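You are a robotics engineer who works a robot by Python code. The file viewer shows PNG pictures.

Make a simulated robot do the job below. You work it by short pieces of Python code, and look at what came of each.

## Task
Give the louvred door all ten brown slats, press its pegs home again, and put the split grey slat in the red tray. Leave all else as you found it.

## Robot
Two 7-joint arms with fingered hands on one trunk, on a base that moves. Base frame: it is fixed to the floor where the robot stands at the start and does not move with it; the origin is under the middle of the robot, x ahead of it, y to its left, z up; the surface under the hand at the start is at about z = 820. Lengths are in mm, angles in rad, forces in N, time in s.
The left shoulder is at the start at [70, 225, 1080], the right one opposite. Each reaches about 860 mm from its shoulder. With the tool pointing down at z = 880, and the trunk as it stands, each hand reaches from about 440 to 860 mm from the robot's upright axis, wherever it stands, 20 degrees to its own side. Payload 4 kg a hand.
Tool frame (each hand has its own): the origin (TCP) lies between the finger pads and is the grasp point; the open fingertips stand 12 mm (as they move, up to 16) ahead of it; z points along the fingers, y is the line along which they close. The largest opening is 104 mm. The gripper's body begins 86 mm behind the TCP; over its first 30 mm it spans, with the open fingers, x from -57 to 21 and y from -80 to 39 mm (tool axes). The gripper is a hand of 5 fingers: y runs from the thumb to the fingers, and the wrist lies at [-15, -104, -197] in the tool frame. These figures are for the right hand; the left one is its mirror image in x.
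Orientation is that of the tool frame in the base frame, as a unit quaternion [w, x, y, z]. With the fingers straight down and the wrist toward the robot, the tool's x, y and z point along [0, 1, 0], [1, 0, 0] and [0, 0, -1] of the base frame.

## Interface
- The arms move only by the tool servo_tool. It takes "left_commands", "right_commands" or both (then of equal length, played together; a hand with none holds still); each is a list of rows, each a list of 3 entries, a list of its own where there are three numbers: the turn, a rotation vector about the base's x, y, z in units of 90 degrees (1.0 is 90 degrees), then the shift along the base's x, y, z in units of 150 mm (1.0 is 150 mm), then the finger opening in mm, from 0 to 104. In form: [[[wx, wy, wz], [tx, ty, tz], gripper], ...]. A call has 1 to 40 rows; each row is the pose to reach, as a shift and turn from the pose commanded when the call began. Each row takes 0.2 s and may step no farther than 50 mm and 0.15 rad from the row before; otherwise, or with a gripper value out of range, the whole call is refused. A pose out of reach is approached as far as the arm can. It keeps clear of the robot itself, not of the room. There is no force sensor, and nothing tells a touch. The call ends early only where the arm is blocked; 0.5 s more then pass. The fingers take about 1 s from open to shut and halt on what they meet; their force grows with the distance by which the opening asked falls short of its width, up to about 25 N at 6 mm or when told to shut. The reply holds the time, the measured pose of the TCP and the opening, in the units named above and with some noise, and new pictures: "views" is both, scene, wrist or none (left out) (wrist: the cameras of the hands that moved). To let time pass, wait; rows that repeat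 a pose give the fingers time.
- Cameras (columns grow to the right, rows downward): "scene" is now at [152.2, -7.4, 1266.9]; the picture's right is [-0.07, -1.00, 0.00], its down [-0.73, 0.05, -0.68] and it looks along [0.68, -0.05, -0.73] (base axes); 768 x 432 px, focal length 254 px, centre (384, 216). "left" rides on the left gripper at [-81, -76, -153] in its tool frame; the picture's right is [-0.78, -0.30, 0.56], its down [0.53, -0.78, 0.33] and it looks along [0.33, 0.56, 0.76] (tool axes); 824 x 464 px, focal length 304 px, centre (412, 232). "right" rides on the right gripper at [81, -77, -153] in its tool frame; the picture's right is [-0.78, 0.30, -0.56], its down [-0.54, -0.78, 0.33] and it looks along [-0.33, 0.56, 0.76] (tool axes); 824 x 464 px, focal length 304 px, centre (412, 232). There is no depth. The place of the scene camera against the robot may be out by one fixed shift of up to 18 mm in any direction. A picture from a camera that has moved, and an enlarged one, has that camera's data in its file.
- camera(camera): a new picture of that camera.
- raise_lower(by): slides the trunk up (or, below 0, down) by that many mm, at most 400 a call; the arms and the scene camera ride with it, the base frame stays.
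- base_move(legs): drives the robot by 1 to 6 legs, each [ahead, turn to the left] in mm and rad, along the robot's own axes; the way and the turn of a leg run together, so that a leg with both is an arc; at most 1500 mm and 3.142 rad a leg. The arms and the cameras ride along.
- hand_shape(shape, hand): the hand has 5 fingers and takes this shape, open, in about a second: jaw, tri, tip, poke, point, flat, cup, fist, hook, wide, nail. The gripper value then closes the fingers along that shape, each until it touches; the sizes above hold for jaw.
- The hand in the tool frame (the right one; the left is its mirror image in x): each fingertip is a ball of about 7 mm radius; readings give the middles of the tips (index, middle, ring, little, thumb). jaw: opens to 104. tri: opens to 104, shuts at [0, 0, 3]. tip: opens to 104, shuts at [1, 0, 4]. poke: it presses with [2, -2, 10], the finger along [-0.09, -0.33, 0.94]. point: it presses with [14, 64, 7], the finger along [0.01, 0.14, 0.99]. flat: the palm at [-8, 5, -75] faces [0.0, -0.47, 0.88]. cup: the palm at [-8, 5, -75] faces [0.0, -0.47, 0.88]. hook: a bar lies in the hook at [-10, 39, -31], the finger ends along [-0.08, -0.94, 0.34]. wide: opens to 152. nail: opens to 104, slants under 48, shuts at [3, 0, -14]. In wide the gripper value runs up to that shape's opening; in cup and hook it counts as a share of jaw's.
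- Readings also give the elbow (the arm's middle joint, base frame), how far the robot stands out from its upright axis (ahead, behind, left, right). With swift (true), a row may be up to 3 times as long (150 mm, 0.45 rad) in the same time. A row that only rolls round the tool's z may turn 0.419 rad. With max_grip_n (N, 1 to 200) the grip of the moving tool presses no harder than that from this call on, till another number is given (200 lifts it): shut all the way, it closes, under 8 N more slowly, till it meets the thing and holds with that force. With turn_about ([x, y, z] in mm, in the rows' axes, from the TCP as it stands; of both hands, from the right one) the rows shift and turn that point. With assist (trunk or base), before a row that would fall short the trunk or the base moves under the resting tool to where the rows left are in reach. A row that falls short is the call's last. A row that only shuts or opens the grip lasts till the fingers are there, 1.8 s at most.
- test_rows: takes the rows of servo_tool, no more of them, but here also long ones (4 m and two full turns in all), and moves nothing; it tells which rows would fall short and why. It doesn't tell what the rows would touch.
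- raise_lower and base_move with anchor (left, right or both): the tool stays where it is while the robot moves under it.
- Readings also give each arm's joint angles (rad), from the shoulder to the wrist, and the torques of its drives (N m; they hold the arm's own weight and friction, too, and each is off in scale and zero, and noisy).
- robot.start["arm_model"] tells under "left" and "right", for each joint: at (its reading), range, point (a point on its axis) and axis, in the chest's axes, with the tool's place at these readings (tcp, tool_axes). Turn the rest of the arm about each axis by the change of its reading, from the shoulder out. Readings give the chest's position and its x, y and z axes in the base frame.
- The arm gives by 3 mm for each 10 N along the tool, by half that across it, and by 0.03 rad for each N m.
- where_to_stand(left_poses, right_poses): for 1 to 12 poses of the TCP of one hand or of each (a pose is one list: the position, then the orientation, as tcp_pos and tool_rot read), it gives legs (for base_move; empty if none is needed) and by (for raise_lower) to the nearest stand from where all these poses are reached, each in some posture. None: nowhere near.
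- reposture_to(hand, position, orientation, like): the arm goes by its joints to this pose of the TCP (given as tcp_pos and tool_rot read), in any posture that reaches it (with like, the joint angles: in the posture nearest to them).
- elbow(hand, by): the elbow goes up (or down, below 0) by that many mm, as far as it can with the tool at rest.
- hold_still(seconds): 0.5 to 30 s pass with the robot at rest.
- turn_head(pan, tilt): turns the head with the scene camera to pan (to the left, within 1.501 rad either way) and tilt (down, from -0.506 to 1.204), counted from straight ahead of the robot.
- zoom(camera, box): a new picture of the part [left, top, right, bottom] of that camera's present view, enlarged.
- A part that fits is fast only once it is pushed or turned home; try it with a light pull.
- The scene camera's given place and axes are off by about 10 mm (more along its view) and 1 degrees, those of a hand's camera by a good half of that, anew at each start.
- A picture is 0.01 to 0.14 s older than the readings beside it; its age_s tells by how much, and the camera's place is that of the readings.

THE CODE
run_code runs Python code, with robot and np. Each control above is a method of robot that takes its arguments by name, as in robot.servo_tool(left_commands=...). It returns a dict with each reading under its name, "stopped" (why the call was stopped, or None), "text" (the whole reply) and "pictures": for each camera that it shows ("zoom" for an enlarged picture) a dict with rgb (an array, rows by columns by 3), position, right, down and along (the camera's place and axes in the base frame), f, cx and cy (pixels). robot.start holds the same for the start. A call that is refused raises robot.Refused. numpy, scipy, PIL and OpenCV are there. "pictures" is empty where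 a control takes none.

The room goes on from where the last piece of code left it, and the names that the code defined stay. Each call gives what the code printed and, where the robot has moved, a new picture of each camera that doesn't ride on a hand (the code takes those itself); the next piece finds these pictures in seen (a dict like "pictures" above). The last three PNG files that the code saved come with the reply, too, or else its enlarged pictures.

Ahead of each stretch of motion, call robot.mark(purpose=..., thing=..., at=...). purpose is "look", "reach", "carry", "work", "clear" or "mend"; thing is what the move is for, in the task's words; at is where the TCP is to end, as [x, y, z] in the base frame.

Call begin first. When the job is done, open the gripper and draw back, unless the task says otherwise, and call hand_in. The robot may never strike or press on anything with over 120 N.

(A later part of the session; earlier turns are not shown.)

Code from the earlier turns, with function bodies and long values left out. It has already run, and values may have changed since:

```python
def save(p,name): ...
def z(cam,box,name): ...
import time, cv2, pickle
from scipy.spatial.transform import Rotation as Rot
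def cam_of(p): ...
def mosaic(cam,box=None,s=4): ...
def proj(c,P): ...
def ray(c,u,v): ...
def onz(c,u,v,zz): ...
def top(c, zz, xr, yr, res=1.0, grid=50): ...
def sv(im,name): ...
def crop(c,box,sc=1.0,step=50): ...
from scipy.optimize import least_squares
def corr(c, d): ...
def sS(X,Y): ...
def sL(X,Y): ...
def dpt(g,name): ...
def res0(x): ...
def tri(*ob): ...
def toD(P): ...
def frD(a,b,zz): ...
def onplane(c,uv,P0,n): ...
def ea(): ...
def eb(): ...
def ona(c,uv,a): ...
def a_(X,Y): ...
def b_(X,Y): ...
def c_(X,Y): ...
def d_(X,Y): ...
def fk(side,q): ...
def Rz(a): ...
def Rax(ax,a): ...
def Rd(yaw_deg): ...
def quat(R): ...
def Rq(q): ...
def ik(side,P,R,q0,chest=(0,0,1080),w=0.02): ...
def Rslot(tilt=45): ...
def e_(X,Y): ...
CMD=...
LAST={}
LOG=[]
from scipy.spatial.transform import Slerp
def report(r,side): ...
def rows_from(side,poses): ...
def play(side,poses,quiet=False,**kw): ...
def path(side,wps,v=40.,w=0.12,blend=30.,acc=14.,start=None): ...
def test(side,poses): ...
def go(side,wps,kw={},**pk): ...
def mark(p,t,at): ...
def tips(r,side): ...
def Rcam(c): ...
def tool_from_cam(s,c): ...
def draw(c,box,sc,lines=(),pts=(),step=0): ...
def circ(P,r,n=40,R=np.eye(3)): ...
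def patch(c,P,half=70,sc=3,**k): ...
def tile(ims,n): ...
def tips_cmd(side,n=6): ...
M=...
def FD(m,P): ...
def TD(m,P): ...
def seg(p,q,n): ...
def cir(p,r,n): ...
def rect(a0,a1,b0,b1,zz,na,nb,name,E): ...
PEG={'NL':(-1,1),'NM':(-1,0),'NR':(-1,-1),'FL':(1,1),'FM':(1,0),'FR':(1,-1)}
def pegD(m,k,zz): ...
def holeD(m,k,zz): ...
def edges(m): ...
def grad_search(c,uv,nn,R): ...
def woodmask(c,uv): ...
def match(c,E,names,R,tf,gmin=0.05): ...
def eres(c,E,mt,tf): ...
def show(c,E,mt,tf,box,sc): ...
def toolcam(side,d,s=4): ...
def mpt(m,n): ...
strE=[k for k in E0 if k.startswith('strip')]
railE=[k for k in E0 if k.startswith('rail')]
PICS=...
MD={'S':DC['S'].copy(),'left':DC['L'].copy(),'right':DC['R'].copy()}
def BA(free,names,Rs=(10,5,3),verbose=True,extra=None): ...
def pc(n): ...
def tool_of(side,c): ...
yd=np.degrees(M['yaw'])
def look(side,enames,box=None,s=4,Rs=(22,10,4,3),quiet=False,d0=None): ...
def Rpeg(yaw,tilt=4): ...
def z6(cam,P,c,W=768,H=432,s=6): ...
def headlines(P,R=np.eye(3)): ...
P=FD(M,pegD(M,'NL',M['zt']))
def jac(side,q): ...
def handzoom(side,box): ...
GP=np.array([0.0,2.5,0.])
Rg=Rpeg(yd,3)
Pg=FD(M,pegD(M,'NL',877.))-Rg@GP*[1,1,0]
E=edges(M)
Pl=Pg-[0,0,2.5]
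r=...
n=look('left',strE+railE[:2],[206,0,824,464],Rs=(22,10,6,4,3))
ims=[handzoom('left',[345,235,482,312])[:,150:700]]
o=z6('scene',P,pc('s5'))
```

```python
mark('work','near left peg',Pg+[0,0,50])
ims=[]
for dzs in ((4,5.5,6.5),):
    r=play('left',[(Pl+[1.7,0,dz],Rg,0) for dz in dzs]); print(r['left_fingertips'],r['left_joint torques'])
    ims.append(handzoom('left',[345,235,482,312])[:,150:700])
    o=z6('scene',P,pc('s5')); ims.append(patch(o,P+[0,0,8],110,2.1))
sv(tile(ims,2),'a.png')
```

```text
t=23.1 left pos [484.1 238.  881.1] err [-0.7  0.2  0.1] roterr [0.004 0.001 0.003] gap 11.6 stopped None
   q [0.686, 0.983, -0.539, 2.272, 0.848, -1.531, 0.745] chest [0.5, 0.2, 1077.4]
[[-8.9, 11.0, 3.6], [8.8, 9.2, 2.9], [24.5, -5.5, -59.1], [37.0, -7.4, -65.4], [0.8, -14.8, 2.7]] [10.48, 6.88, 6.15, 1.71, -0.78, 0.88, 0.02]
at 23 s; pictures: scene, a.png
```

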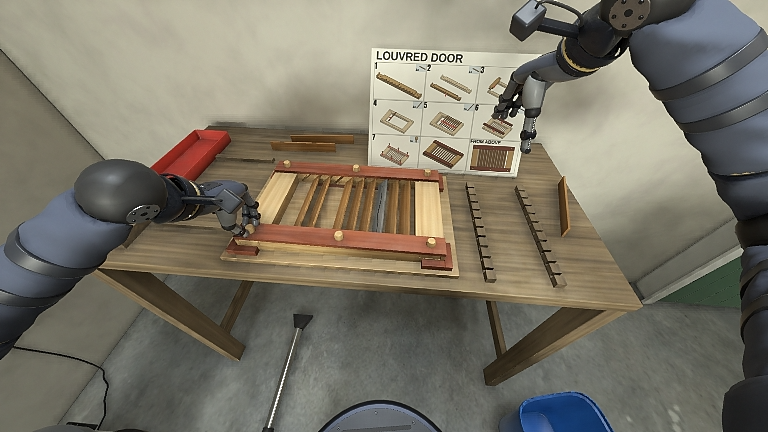

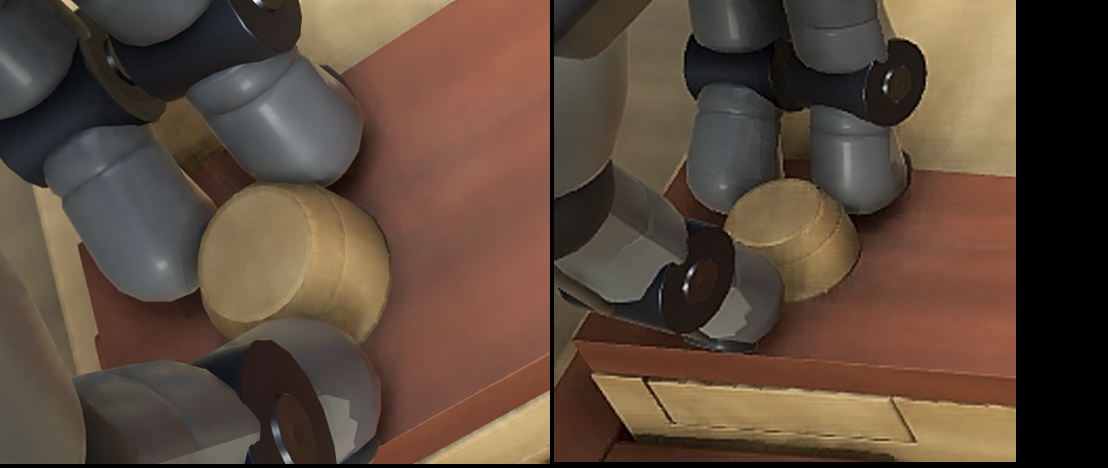

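```python
mark('mend','near left peg',Pg)
r=play('left',[(Pl+[1.7,0,dz],Rg,g) for dz,g in ((4,16),(2.5,16),(2,16))]); print(r['left_fingertips'],r['left_joint torques'])
r=play('left',[(Pl+[1.7,0,2],Rg,0)],max_grip_n=30); print(r['left_fingertips'],r['left_joint torques']); print(r['text'][:300])
ims=[handzoom('left',[345,235,482,312])[:,150:700]]; o=z6('scene',P,pc('s5')); ims.append(patch(o,P+[0,0,8],110,2.1))
sv(tile(ims,2),'a.png')
```

```text
t=24.2 left pos [485.4 237.6 879. ] err [ 0.6 -0.2  2.5] roterr [-0.002 -0.007  0.001] gap 15.9 stopped None
   q [0.679, 0.984, -0.538, 2.272, 0.843, -1.522, 0.745] chest [0.1, -0.1, 1077.5]
[[-9.0, 15.2, 5.4], [8.6, 9.9, 3.5], [24.5, -5.5, -59.1], [37.0, -7.4, -65.4], [-0.2, -15.0, 2.3]] [7.88, 6.2, 3.72, 0.66, -0.29, 0.31, -0.04]
t=24.9 left pos [485.4 237.5 879. ] err [ 0.6 -0.3  2.5] roterr [-0.002 -0.004  0.001] gap 12.2 stopped None
   q [0.681, 0.984, -0.539, 2.271, 0.843, -1.522, 0.745] chest [-1.5, 0.1, 1078.5]
[[-8.9, 10.9, 4.8], [9.0, 9.3, 3.4], [25.3, -7.3, -56.9], [35.8, -7.7, -63.2], [0.3, -14.3, 1.5]] [8.04, 6.71, 3.85, 1.13, -0.37, 0.38, 0.04]
time: 24.9
left_tcp_pos: [485.4, 237.5, 879.0]
left_tool_rot: [0.022, 0.755, 0.655, 0.018]
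left_finger_gap: 12.2
left_shape: tri
left_fingertips: [[-8.9, 10.9, 4.8], [9.0, 9.3, 3.4], [25.3, -7.3, -56.9], [35.8, -7.7, -63.2], [0.3, -14.3, 1.5]]
left_joint angles: [0.681, 0.984, -0.539, 2.271, 0.843,
at 25 s; pictures: scene, a.png
```

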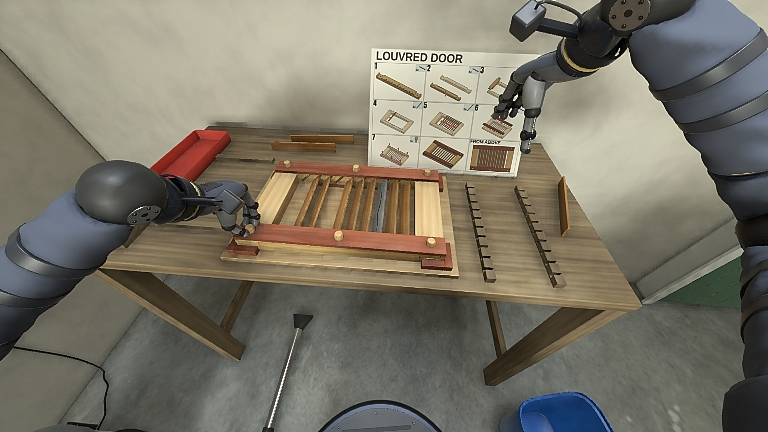

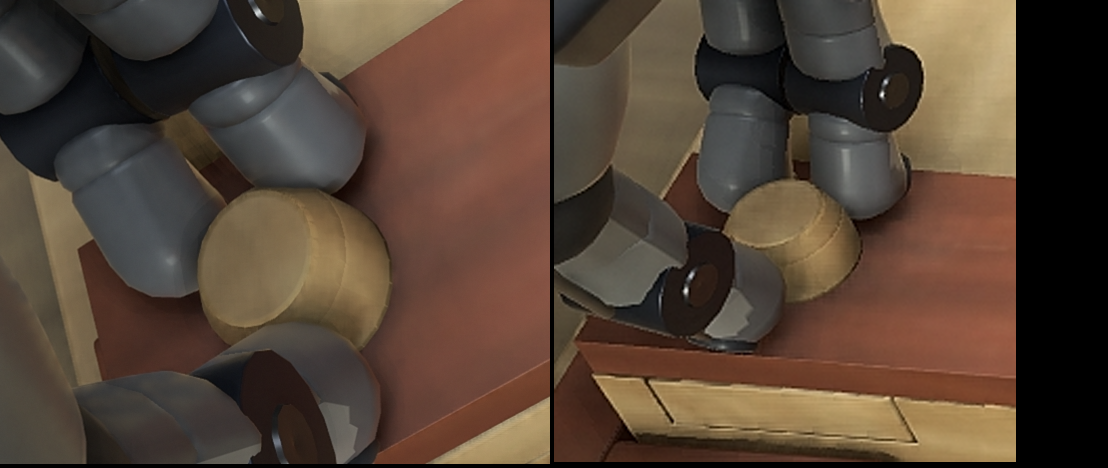

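```python
for i in range(2):
    r=robot.hold_still(seconds=0.6); LAST.update(r); report(r,'left'); print(r['left_fingertips'],r['left_joint torques'])
ims=[handzoom('left',[345,235,482,312])[:,150:700]]; o=z6('scene',P,pc('s5')); ims.append(patch(o,P+[0,0,8],110,2.1))
sv(tile(ims,2),'a.png')
```

```text
t=25.5 left pos [484.7 240.3 880.6] err [-0.1  2.5  4.1] roterr [ 0.002 -0.006  0.007] gap 6.6 stopped None
   q [0.677, 0.986, -0.538, 2.274, 0.84, -1.522, 0.747] chest [-1.9, 0.4, 1078.5]
[[-12.8, 11.6, 3.7], [9.1, -1.5, -2.1], [25.2, -6.8, -61.3], [35.5, -7.8, -67.4], [0.1, -10.4, 1.6]] [8.05, 4.8, 3.46, 1.48, 0.07, 1.38, 0.18]
t=26.1 left pos [484.7 240.7 879.9] err [-0.1  2.9  3.4] roterr [ 0.002 -0.006  0.004] gap 1.5 stopped None
   q [0.677, 0.988, -0.536, 2.274, 0.841, -1.52, 0.744] chest [-1.1, 0.7, 1077.4]
[[-16.1, 9.2, 5.4], [9.1, -2.3, -0.6], [25.3, -6.7, -65.1], [37.5, -6.1, -70.4], [-1.3, -9.4, 0.6]] [7.93, 4.5, 3.36, 0.76, -0.06, 1.5, 0.29]
at 26 s; pictures: scene, a.png
```

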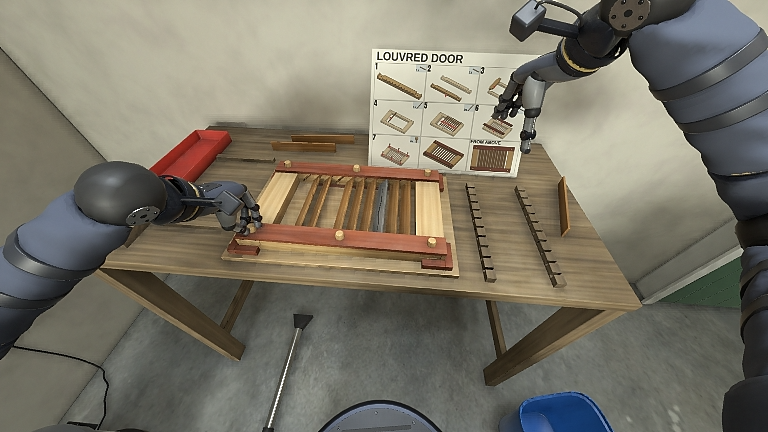

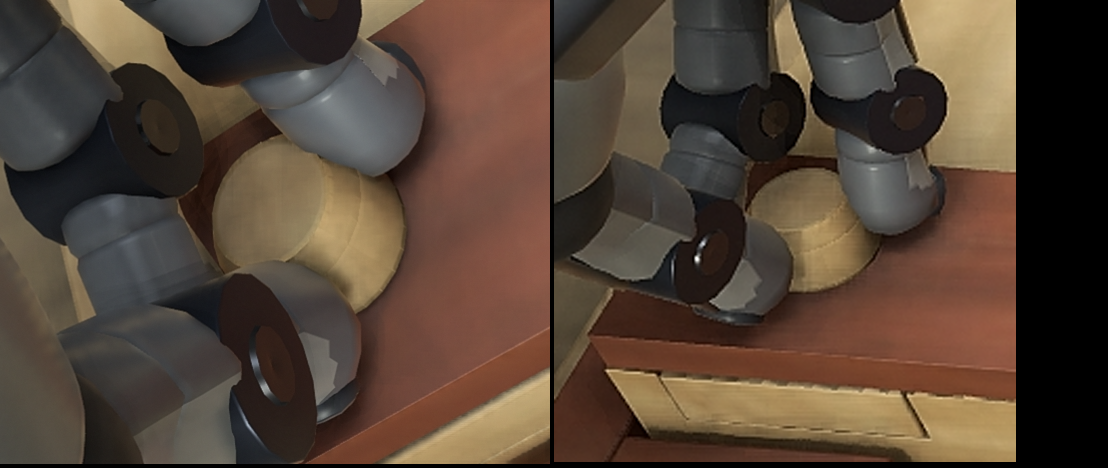

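```python
r=play('left',[(Pl+[1.7,0,3.5],Rg,30),(Pl+[1.7,0,6],Rg,32),(Pl+[1.7,0,14],Rg,32),(Pl+[1.7,0,24],Rg,32),(Pl+[1.7,0,30],Rg,32)]); print(r['left_fingertips'],r['left_joint torques'])
E=edges(M)
c=mosaic('scene',[120,100,500,316],4); c['box']=[480,400,2000,1264]; cc=corr(c,PICS['s5']['d'])
print(c['position'],PICS['s5']['c']['position'])
sv(draw(cc,[860,600,1880,1140],1.4,lines=[FD(M,E[k][0]) for k in strE+railE]+[circ(FD(M,pegD(M,k,M['zp'])),7.3) for k in PEG]),'a.png')
```

```text
t=27.6 left pos [485.5 237.8 904.9] err [0.7 0.  0.4] roterr [ 0.004 -0.002  0.001] gap 33.2 stopped None
   q [0.756, 0.979, -0.539, 2.274, 0.897, -1.578, 0.752] chest [1.1, 0.6, 1079.9]
[[-9.2, 24.0, 4.3], [8.2, 23.1, 3.9], [25.4, -7.4, -54.5], [35.6, -9.1, -62.0], [0.4, -23.7, 2.4]] [10.07, 6.32, 5.57, 0.82, -0.4, 0.64, 0.01]
[ 152.2   -7.4 1266.5] [ 152.4   -7.3 1264.5]
at 28 s; pictures: scene, a.png
```

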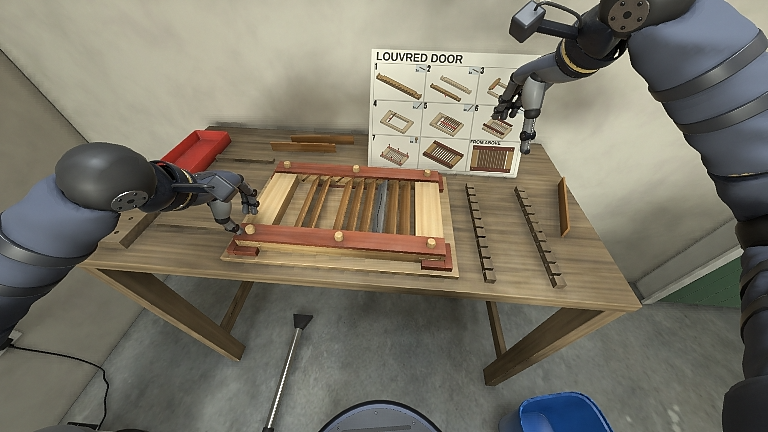

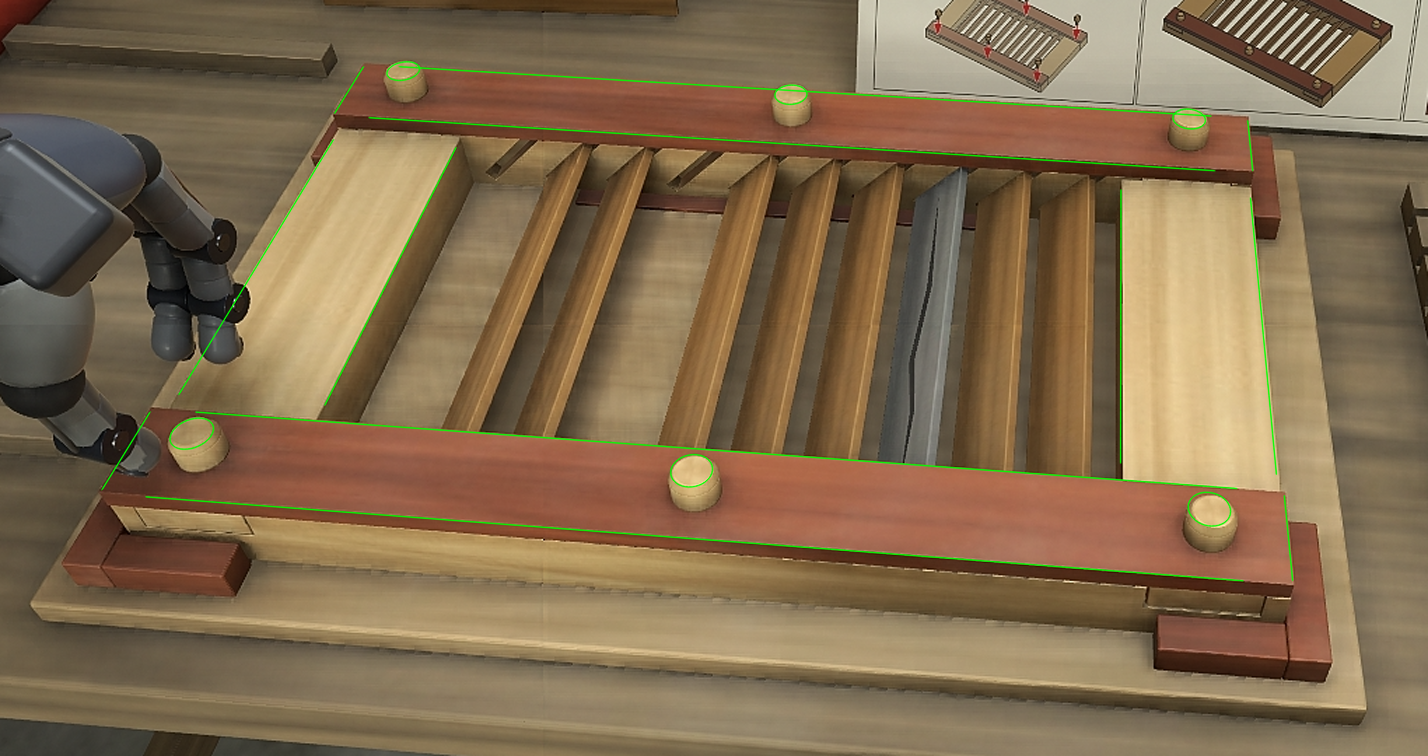

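```python
r=robot.hand_shape(shape='nail',hand='left'); print(r['left_fingertips'],r['left_finger_gap']); CMD['left'][2]=104
Rn=Rd(yd-20)
Ph=FD(M,pegD(M,'NL',893.))
mark('mend','near left peg',Ph-[0,0,20])
P0=CMD['left'][0]; R0c=CMD['left'][1]; sl=Slerp([0,1],Rot.from_matrix([R0c,Rn]))
r=play('left',[(P0+(Ph-P0)*t,sl(t).as_matrix(),g) for t,g in ((.15,60),(.4,40),(.65,27),(.88,27),(1,27),(1,27))]); print(r['left_fingertips'],r['left_joint torques'])
n=look('left',strE+railE[:2],[206,0,824,464],Rs=(22,10,6,4,3))
c=pc(n); Pt,Rt=PICS[n]['tool']; tp=np.array(r['left_fingertips'])@Rt.T+Pt
o=z6('scene',tp[0]*.5+tp[4]*.5-[0,0,8],pc('s5'))
sv(tile([patch(c,tp[0]*.5+tp[4]*.5-[0,0,8],260,1.6,pts=tp),patch(o,tp[0]*.5+tp[4]*.5-[0,0,8],160,2.6,pts=tp)],2),'a.png')
```

```text
[[-1.4, 57.9, 2.2], [9.3, -3.4, -45.6], [25.4, -7.4, -54.5], [35.6, -9.1, -62.0], [0.4, -57.8, 2.3]] 99.1
t=30.2 left pos [485.6 236.8 892.8] err [ 0.  -0.6 -0.2] roterr [ 0.005  0.003 -0.001] gap 28.3 stopped None
   q [0.738, 1.016, -0.517, 2.152, 1.148, -1.426, 0.34] chest [1.2, 0.7, 1079.8]
[[-2.9, 18.2, -14.6], [8.1, -4.6, -48.6], [24.9, -7.1, -56.6], [35.6, -9.1, -62.0], [-2.0, -23.4, -14.5]] [10.55, 6.17, 5.54, 1.43, -0.31, 0.65, 0.09]
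l11 d-md [ 0.696  0.934 -0.268 -0.002  0.    -0.003] n 139 inl 136 med 0.29
   tool [484.067 237.221 892.417] -cmd [-1.488 -0.188 -0.583] [0.002 0.002 0.001]
at 30 s; pictures: scene, a.png
```

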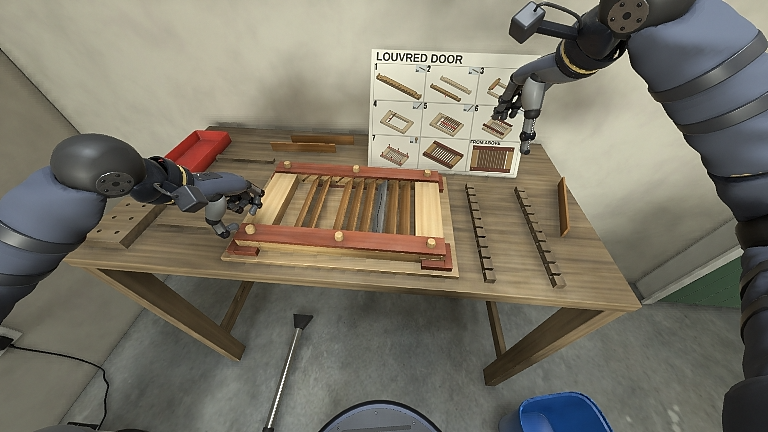

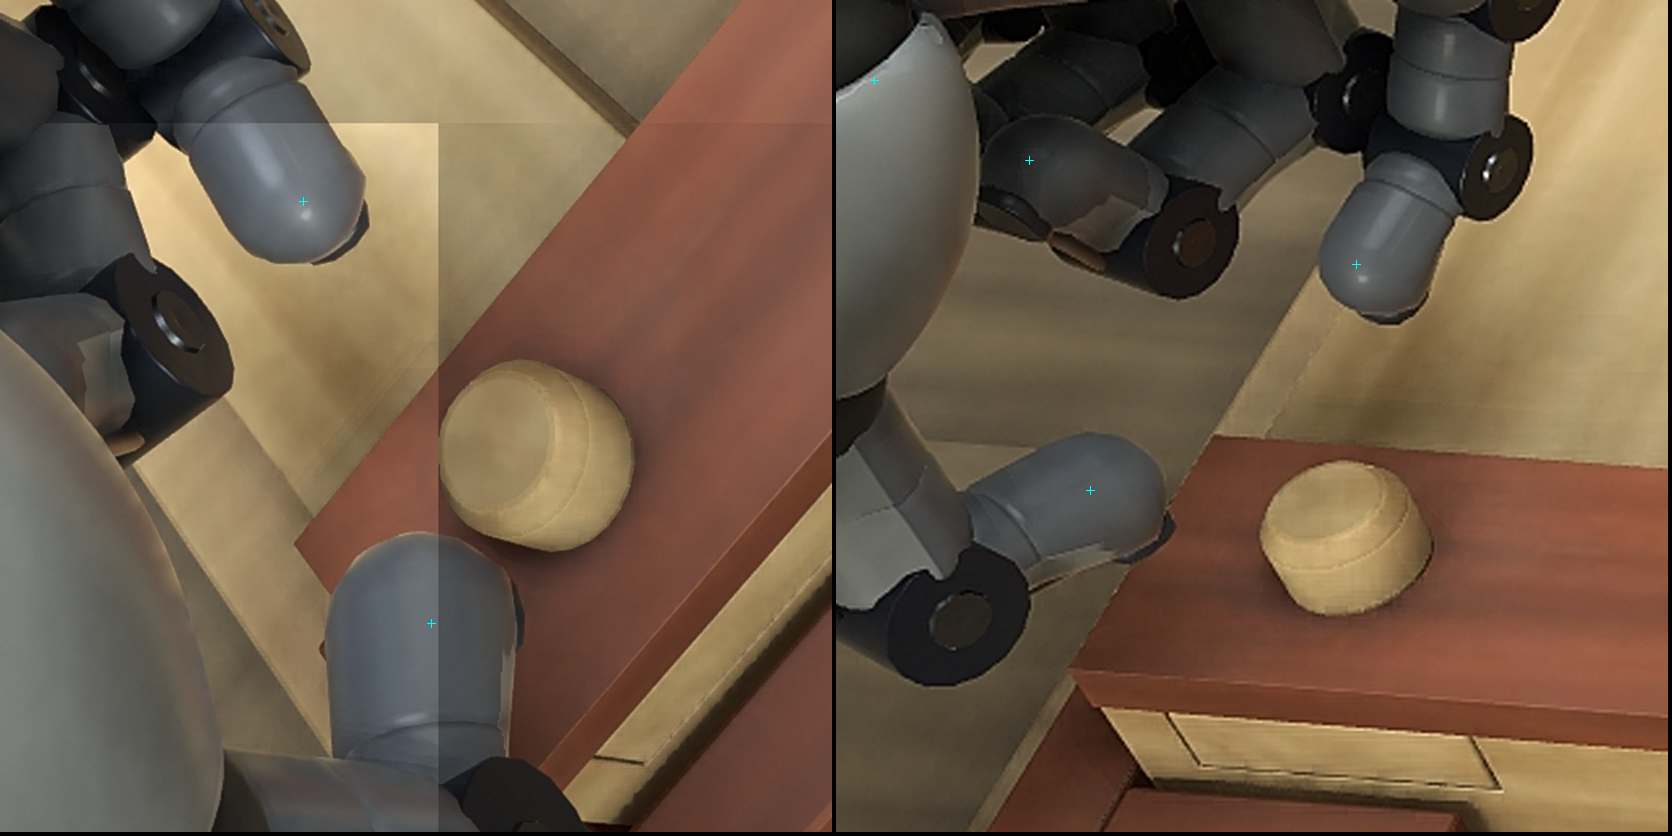

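```python
GN=np.array([-2.4,-1.3,-14.5])
def pegfit(c,P0,Rs=(14,6,3)):
    # locate a standing head by its outline; returns base centre (z fixed)
    P=np.array(P0,float)
    for R in Rs:
        def sil(P):
            Q=np.concatenate([circ(P+[0,0,h],r,48)[:-1] for h,r in ((0.3,8.5),(9,8.5),(12.7,7.2))]); return proj(c,Q)
        uv=sil(P); hull=cv2.convexHull(uv.astype(np.float32),returnPoints=False)[:,0]
        q=uv[hull]; t=np.roll(q,-1,0)-np.roll(q,1,0); t/=np.linalg.norm(t,axis=1)[:,None]; nn=np.stack([-t[:,1],t[:,0]],1)
        d,g=grad_search(c,q,nn,R); tq=q+nn*d[:,None]
        f=lambda x:((sil(P+[x[0],x[1],0])[hull]-tq)*nn).sum(1)
        s=least_squares(f,[0,0],loss='cauchy',f_scale=1.0); P=P+[s.x[0],s.x[1],0]
    return P,np.median(abs(s.fun))
Pp,e=pegfit(pc('l11'),FD(M,pegD(M,'NL',M['zt']))); print(TD(M,Pp),e,pegD(M,'NL',0))
Pq=Pp+[0,0,9.5]-Rn@GN+[0.7,0,0]; print(Pq)
r=play('left',[(Pq+[0,0,dz],Rn,27) for dz in (26,17,9,4,1,-1)]); print(r['left_fingertips'],r['left_joint torques'])
n=look('left',strE+railE[:2],[206,0,824,464],Rs=(22,10,6,4,3))
c=pc(n); Pt,Rt=PICS[n]['tool']; tp=np.array(r['left_fingertips'])@Rt.T+Pt; print(tp[[0,4]]-Pp)
def duo(P,name='a.png',cl=None,lines=()):
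    o=z6('scene',P,pc('s5')); sv(tile([patch(cl,P,200,1.5,lines=lines),patch(o,P,120,2.5,lines=lines)],2),name)
duo(Pp+[0,0,8],cl=c)
```

```text
[-110.425  181.617  865.49 ] 0.5673395199477675 [-110.493  181.469    0.   ]
[488.623 239.048 860.49 ]
t=31.9 left pos [489.8 238.6 861.3] err [ 1.2 -0.4  1.8] roterr [0.002 0.001 0.   ] gap 27.6 stopped None
   q [0.658, 1.023, -0.536, 2.14, 1.091, -1.342, 0.321] chest [1.0, 0.6, 1079.8]
[[-2.1, 19.5, -14.1], [8.7, -3.9, -47.0], [24.4, -7.0, -55.4], [35.8, -9.1, -62.2], [-2.0, -20.8, -15.6]] [8.99, 6.68, 4.92, 1.12, -0.36, 0.48, 0.01]
l12 d-md [ 0.672  1.276  0.569 -0.001  0.    -0.002] n 132 inl 118 med 0.30
   tool [487.479 238.715 859.985] -cmd [-1.144 -0.333  0.495] [-0.001 -0.     0.001]
[[ 18.036  -9.867   8.609]
 [-17.457   9.223  10.082]]
at 32 s; pictures: scene, a.png
```

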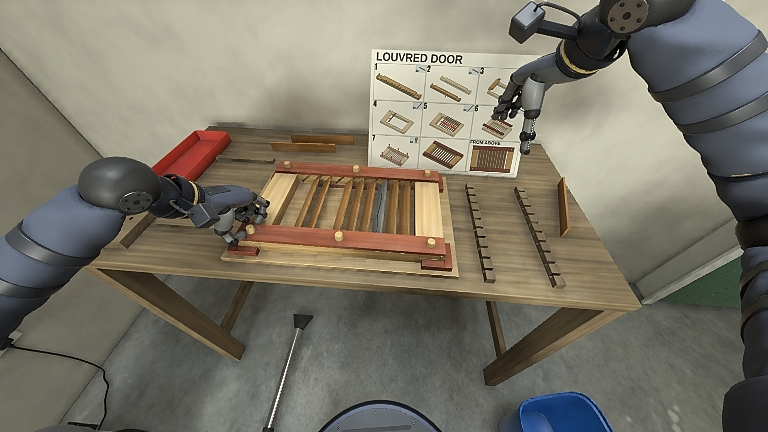

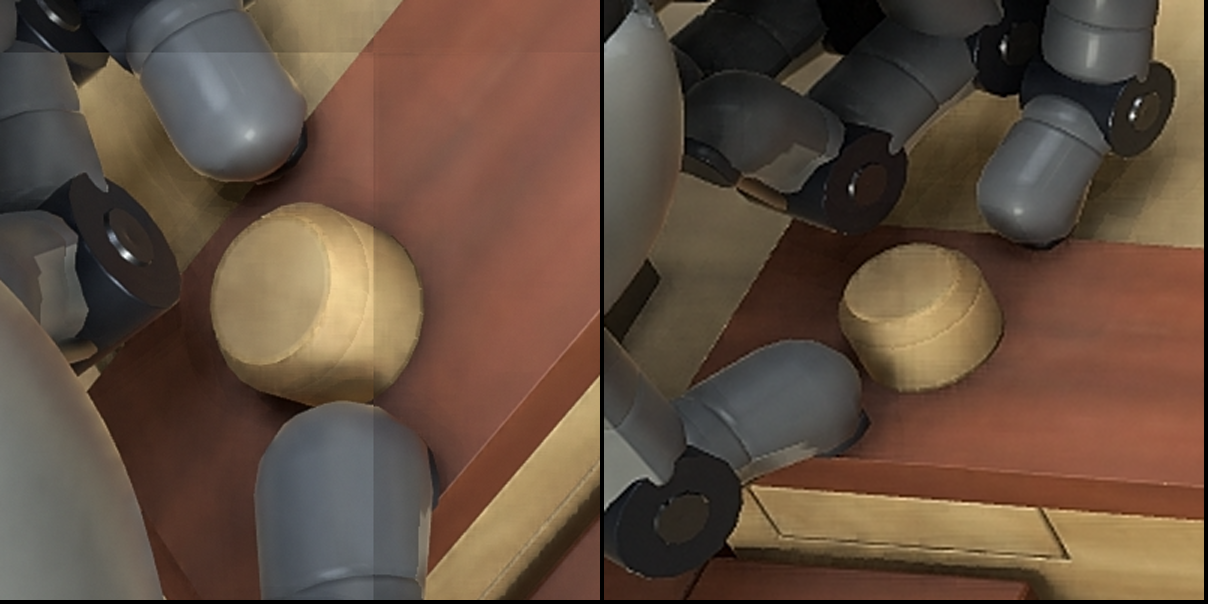

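```python
Pz=Pq+[0,0,-2]
r=play('left',[(Pz,Rn,0)]*4,max_grip_n=25); print(r['left_fingertips'],r['left_joint torques'])
n=look('left',strE+railE[:2],[206,0,824,464],Rs=(22,10,6,4,3))
c=pc(n); Pt,Rt=PICS[n]['tool']; tp=np.array(r['left_fingertips'])@Rt.T+Pt; print(tp[[0,4]]-Pp)
duo(Pp+[0,0,8],cl=c)
```

```text
t=33.2 left pos [488.7 239.4 860.1] err [0.1 0.4 1.6] roterr [-0.002 -0.001  0.   ] gap 13.6 stopped None
   q [0.656, 1.023, -0.534, 2.138, 1.093, -1.339, 0.319] chest [0.8, 0.6, 1079.8]
[[-3.1, 10.6, -13.6], [8.1, -3.5, -49.2], [25.2, -7.4, -57.1], [35.3, -7.5, -63.9], [-1.2, -17.3, -15.2]] [7.92, 7.67, 4.52, 1.55, -0.17, 0.25, 0.01]
l13 d-md [ 0.391 -0.171 -0.066 -0.     0.001 -0.003] n 126 inl 120 med 0.24
   tool [488.692 238.948 859.472] -cmd [ 0.069 -0.099  0.982] [-0.001 -0.001  0.   ]
[[ 10.916  -6.319   7.598]
 [-12.787   8.524   9.158]]
at 33 s; pictures: scene, a.png
```

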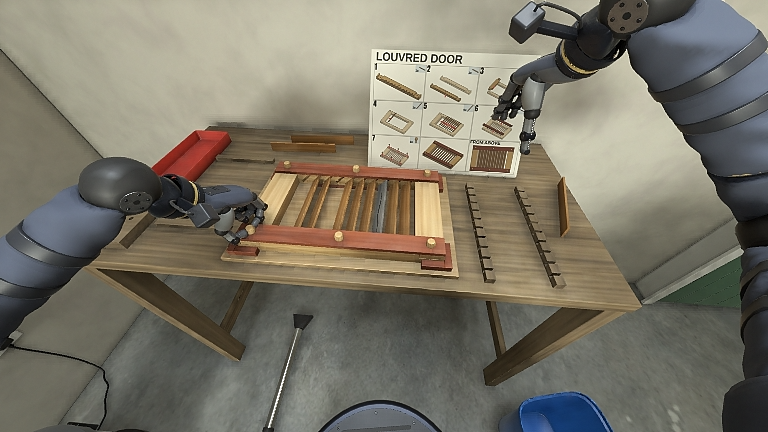

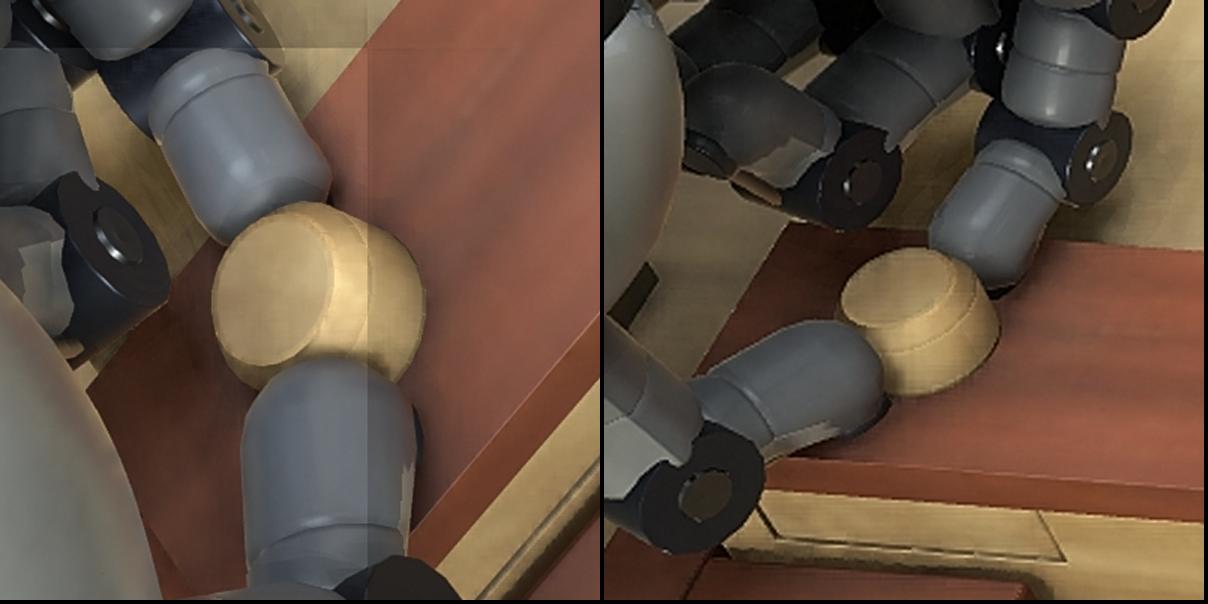

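```python
mark('work','near left peg',Pq+[0,0,45])
r=play('left',[(Pz+[0,0,dz],Rn,0) for dz in (2,4,6.5)]); print(r['left_fingertips'],r['left_joint torques'])
n=look('left',strE+railE[:2],[206,0,824,464],Rs=(22,10,6,4,3))
c=pc(n); Pt,Rt=PICS[n]['tool']; tp=np.array(r['left_fingertips'])@Rt.T+Pt; print(tp[[0,4]]-Pp)
duo(Pp+[0,0,8],cl=c)
```

```text
t=34.3 left pos [489.6 239.4 864.1] err [ 1.   0.4 -0.9] roterr [0.001 0.003 0.003] gap 9.8 stopped None
   q [0.667, 1.023, -0.532, 2.14, 1.098, -1.353, 0.321] chest [1.3, 0.7, 1079.7]
[[-2.5, 11.5, -13.3], [8.5, -3.3, -58.7], [25.1, -6.2, -64.8], [36.1, -6.4, -71.2], [-2.4, -15.9, -14.7]] [11.64, 6.35, 6.66, 2.14, -0.35, 1.03, 0.13]
l14 d-md [ 0.936 -0.633  2.521 -0.002  0.002 -0.004] n 102 inl 100 med 0.31
   tool [491.501 238.469 861.797] -cmd [ 2.878 -0.579 -3.193] [0.002 0.002 0.003]
[[14.871 -6.713  9.567]
 [-9.273  6.232 11.056]]
at 34 s; pictures: scene, a.png
```

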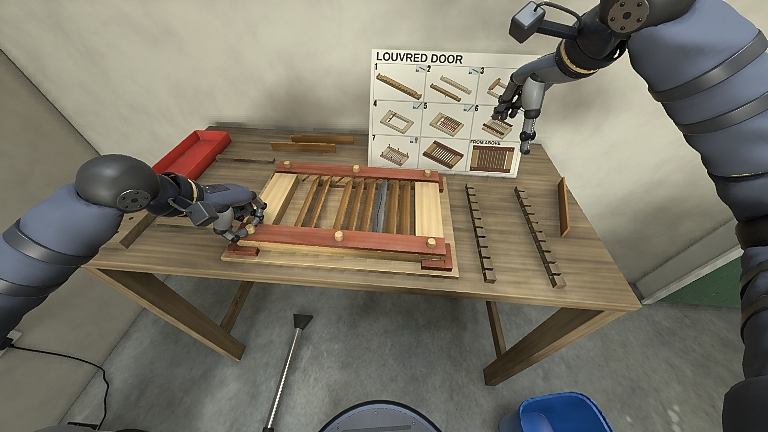

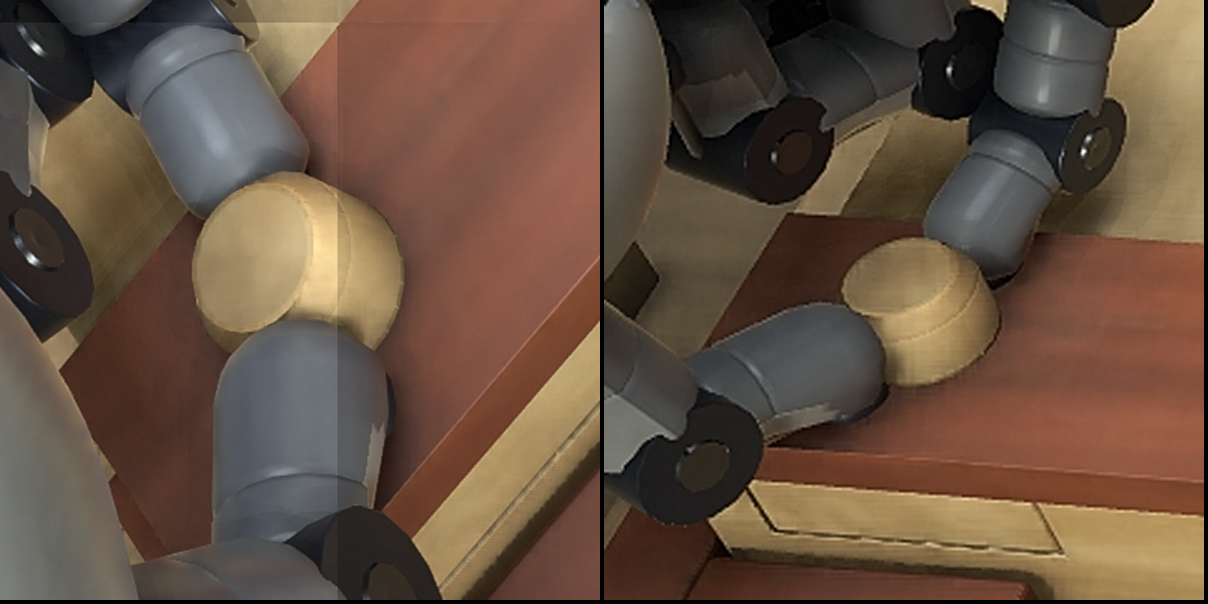

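```python
def hold(side,n): return [(CMD[side][0].copy(),CMD[side][1].copy(),CMD[side][2])]*n
def pad(ps,n): return list(ps)+[ps[-1]]*(n-len(ps))
def test2(pl,pr):
    n=max(len(pl),len(pr)); return robot.test_rows(left_commands=rows_from('left',pad(pl,n)),right_commands=rows_from('right',pad(pr,n)))['text']
def play2(pl,pr,check=True,**kw):
    n=max(len(pl),len(pr)); pl=pad(pl,n); pr=pad(pr,n)
    if check:
        t=test2(pl,pr)
        if not t.startswith('every row'): print('NOT MOVED',t); return None
    r=robot.servo_tool(left_commands=rows_from('left',pl),right_commands=rows_from('right',pr),**kw)
    for side,ps in(('left',pl),('right',pr)):
        CMD[side]=[np.array(ps[-1][0],float),ps[-1][1].copy(),ps[-1][2]]; report(r,side)
    LAST.update(r); LOG.append(('both',None,None,{k:v for k,v in r.items() if k!='pictures'}))
    if r['stopped']: print(r['text'])
    return r
Hn=FD(M,[-M['pa'],55,871.5]); RH=Rd(48)
pr=path('right',[(Hn+[0,-15,45],RH,0),(Hn+[0,0,14],RH,0,14),(Hn,RH,0,5)],v=42,blend=25)
pl=[(Pz+[0,0,4],Rn,0),(Pz+[0,0,2],Rn,0),(Pz+[0,0,1],Rn,0)]
print(len(pr)); mark('reach','near strip of the door, to hold it down',Hn)
r=play2(pl,pr); print(r['left_fingertips'],r['left_joint torques'],r['right_fingertips'],r['right_joint torques'])
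duo(Pp+[0,0,8],cl=corr(mosaic('left',[330,200,536,316]),PICS['l13']['d']))
```

```text
17
t=38.3 left pos [489.3 238.5 863.1] err [ 0.7 -0.5  3.6] roterr [ 0.    -0.004  0.003] gap 10.2 stopped None
   q [0.654, 1.023, -0.536, 2.136, 1.089, -1.337, 0.318] chest [-2.3, -0.7, 1081.1]
t=38.3 right pos [469.8 112.5 880.6] err [2.2 0.3 9.1] roterr [ 0.014 -0.008 -0.003] gap 0.0 stopped None
   q [1.241, 0.201, -1.246, 1.838, -2.244, 1.374, -2.459] chest [-2.3, -0.7, 1081.1]
[[-2.9, 11.1, -13.4], [7.4, -1.3, -58.9], [24.4, -3.3, -65.9], [36.9, -5.3, -70.1], [-3.1, -16.1, -13.8]] [8.68, 6.66, 4.31, 1.73, 0.21, 0.37, 0.03] [[5.1, 3.3, 4.1], [-10.7, 0.8, 3.8], [-26.4, 4.4, 1.6], [-42.7, 5.2, -12.1], [-2.1, -2.7, 0.5]] [7.52, -0.76, 0.25, 0.88, 1.14, 0.94, -0.14]
at 39 s; pictures: scene, a.png
```

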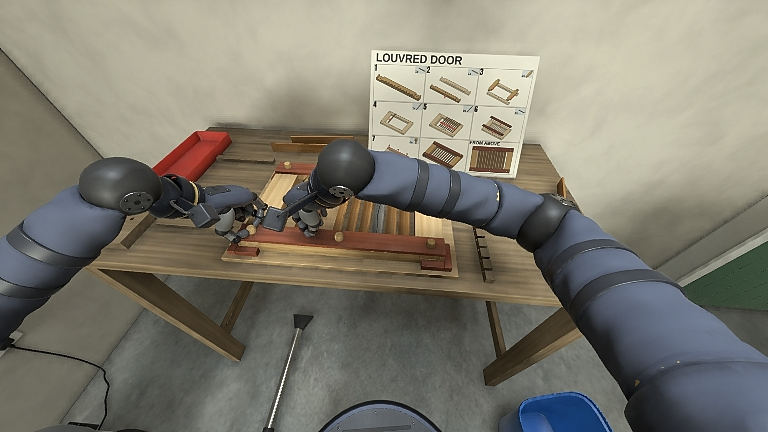

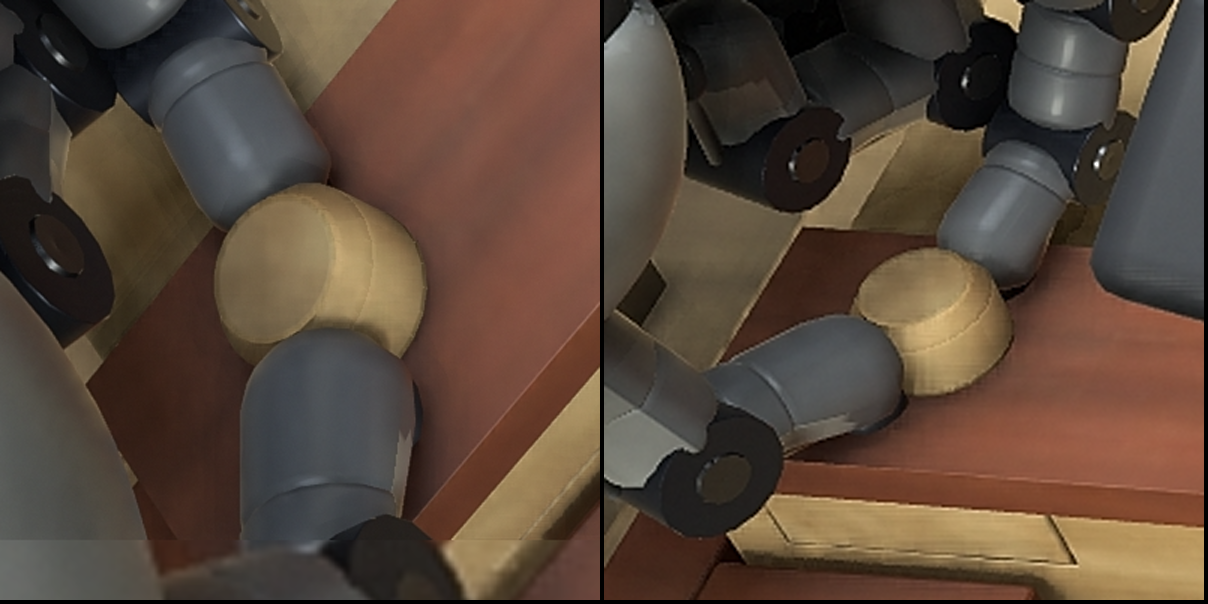

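```python
mark('work','near left peg',Pq+[0,0,45])
r=play('left',[(Pz+[0,0,dz],Rn,0) for dz in (4,8,11,14)]); print(r['left_fingertips'],r['left_joint torques'],r['right_tcp_pos'])
cl=corr(mosaic('left',[330,200,536,316]),PICS['l13']['d'])
duo(Pp+[0,0,12],cl=cl)
```

```text
t=40.0 left pos [488.5 238.8 869.9] err [-0.1 -0.2 -2.6] roterr [ 0.003 -0.001  0.   ] gap 8.2 stopped None
   q [0.675, 1.023, -0.531, 2.14, 1.107, -1.361, 0.321] chest [0.1, 0.5, 1081.0]
[[-2.8, 11.6, -12.2], [7.4, -1.3, -58.9], [24.4, -3.3, -65.9], [36.9, -5.3, -70.1], [-3.1, -16.1, -13.8]] [14.22, 8.16, 9.8, 2.44, -0.8, 2.03, 0.13] [469.6, 112.2, 878.9]
at 40 s; pictures: scene, a.png
```

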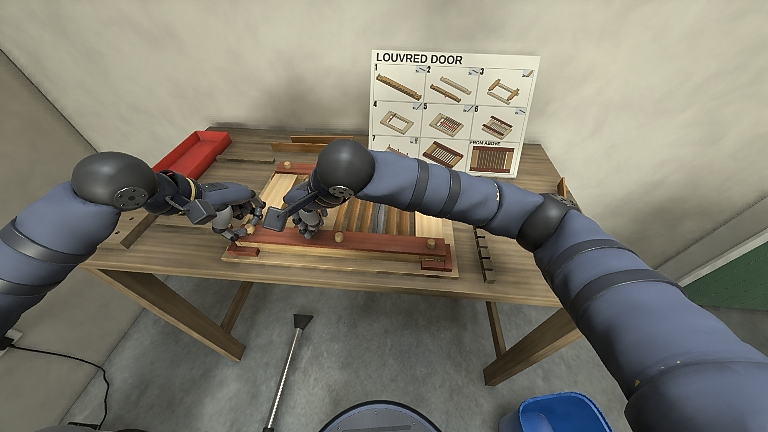

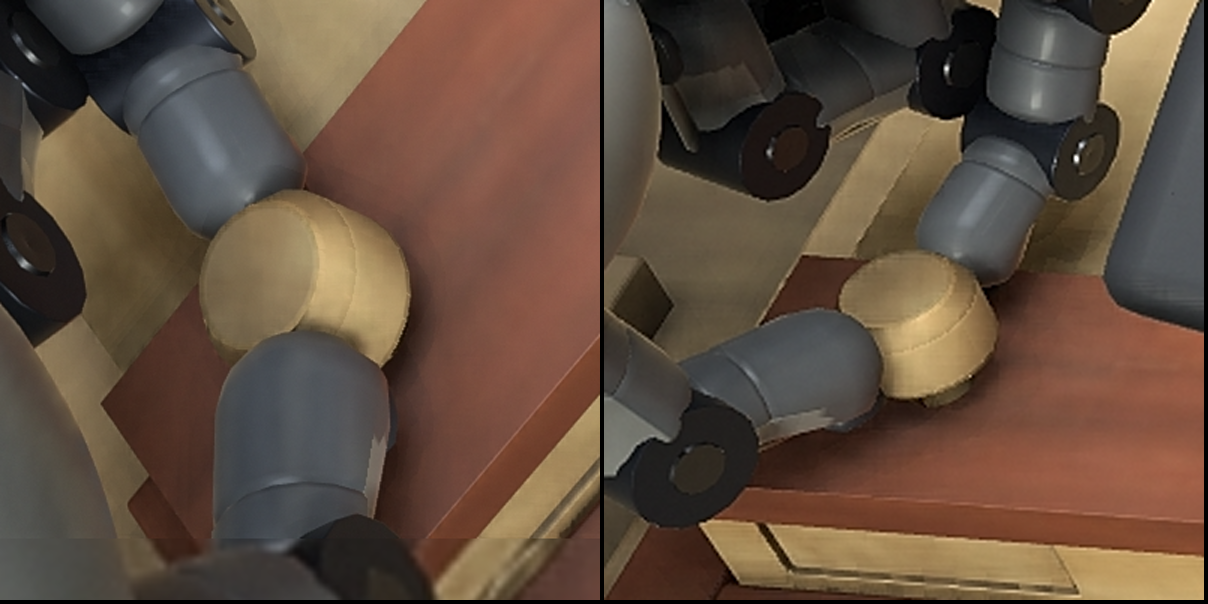

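```python
r=play('left',[(Pz+[0,0,dz],Rn,0) for dz in (18,23,28,34,41,48,53)]); print(r['left_fingertips'],r['left_joint torques'],r['right_tcp_pos'])
n=look('left',strE+railE[:2],[206,0,824,464],Rs=(22,10,6,4,3))
c=pc(n); o=z6('scene',Pp+[0,0,30],pc('s5'))
cr=corr(mosaic('right'),MD['right'])
sv(tile([patch(c,Pp+[0,0,35],300,1.2),patch(o,Pp+[0,0,30],200,1.8)],2),'a.png')
sv(crop(cr,[0,0,3296,1856],0.3,0),'b.png')
```

```text
t=42.9 left pos [489.1 239.  911.7] err [ 0.5 -0.   0.2] roterr [ 0.003 -0.001  0.003] gap 9.4 stopped None
   q [0.789, 1.005, -0.51, 2.138, 1.178, -1.466, 0.337] chest [-0.1, -0.1, 1081.2]
[[-3.0, 10.9, -13.2], [7.4, -1.3, -58.9], [24.4, -3.3, -65.9], [36.9, -5.3, -70.1], [-1.4, -15.3, -13.5]] [10.31, 5.85, 5.32, 1.01, -0.26, 0.81, 0.05] [467.7, 113.3, 878.6]
l15 d-md [-1.209 -0.778  5.029 -0.003  0.002  0.001] n 122 inl 103 med 0.30
   tool [491.813 238.5   908.711] -cmd [ 3.19  -0.548 -2.779] [ 0.004  0.002 -0.   ]
at 48 s; pictures: scene, a.png, b.png
```

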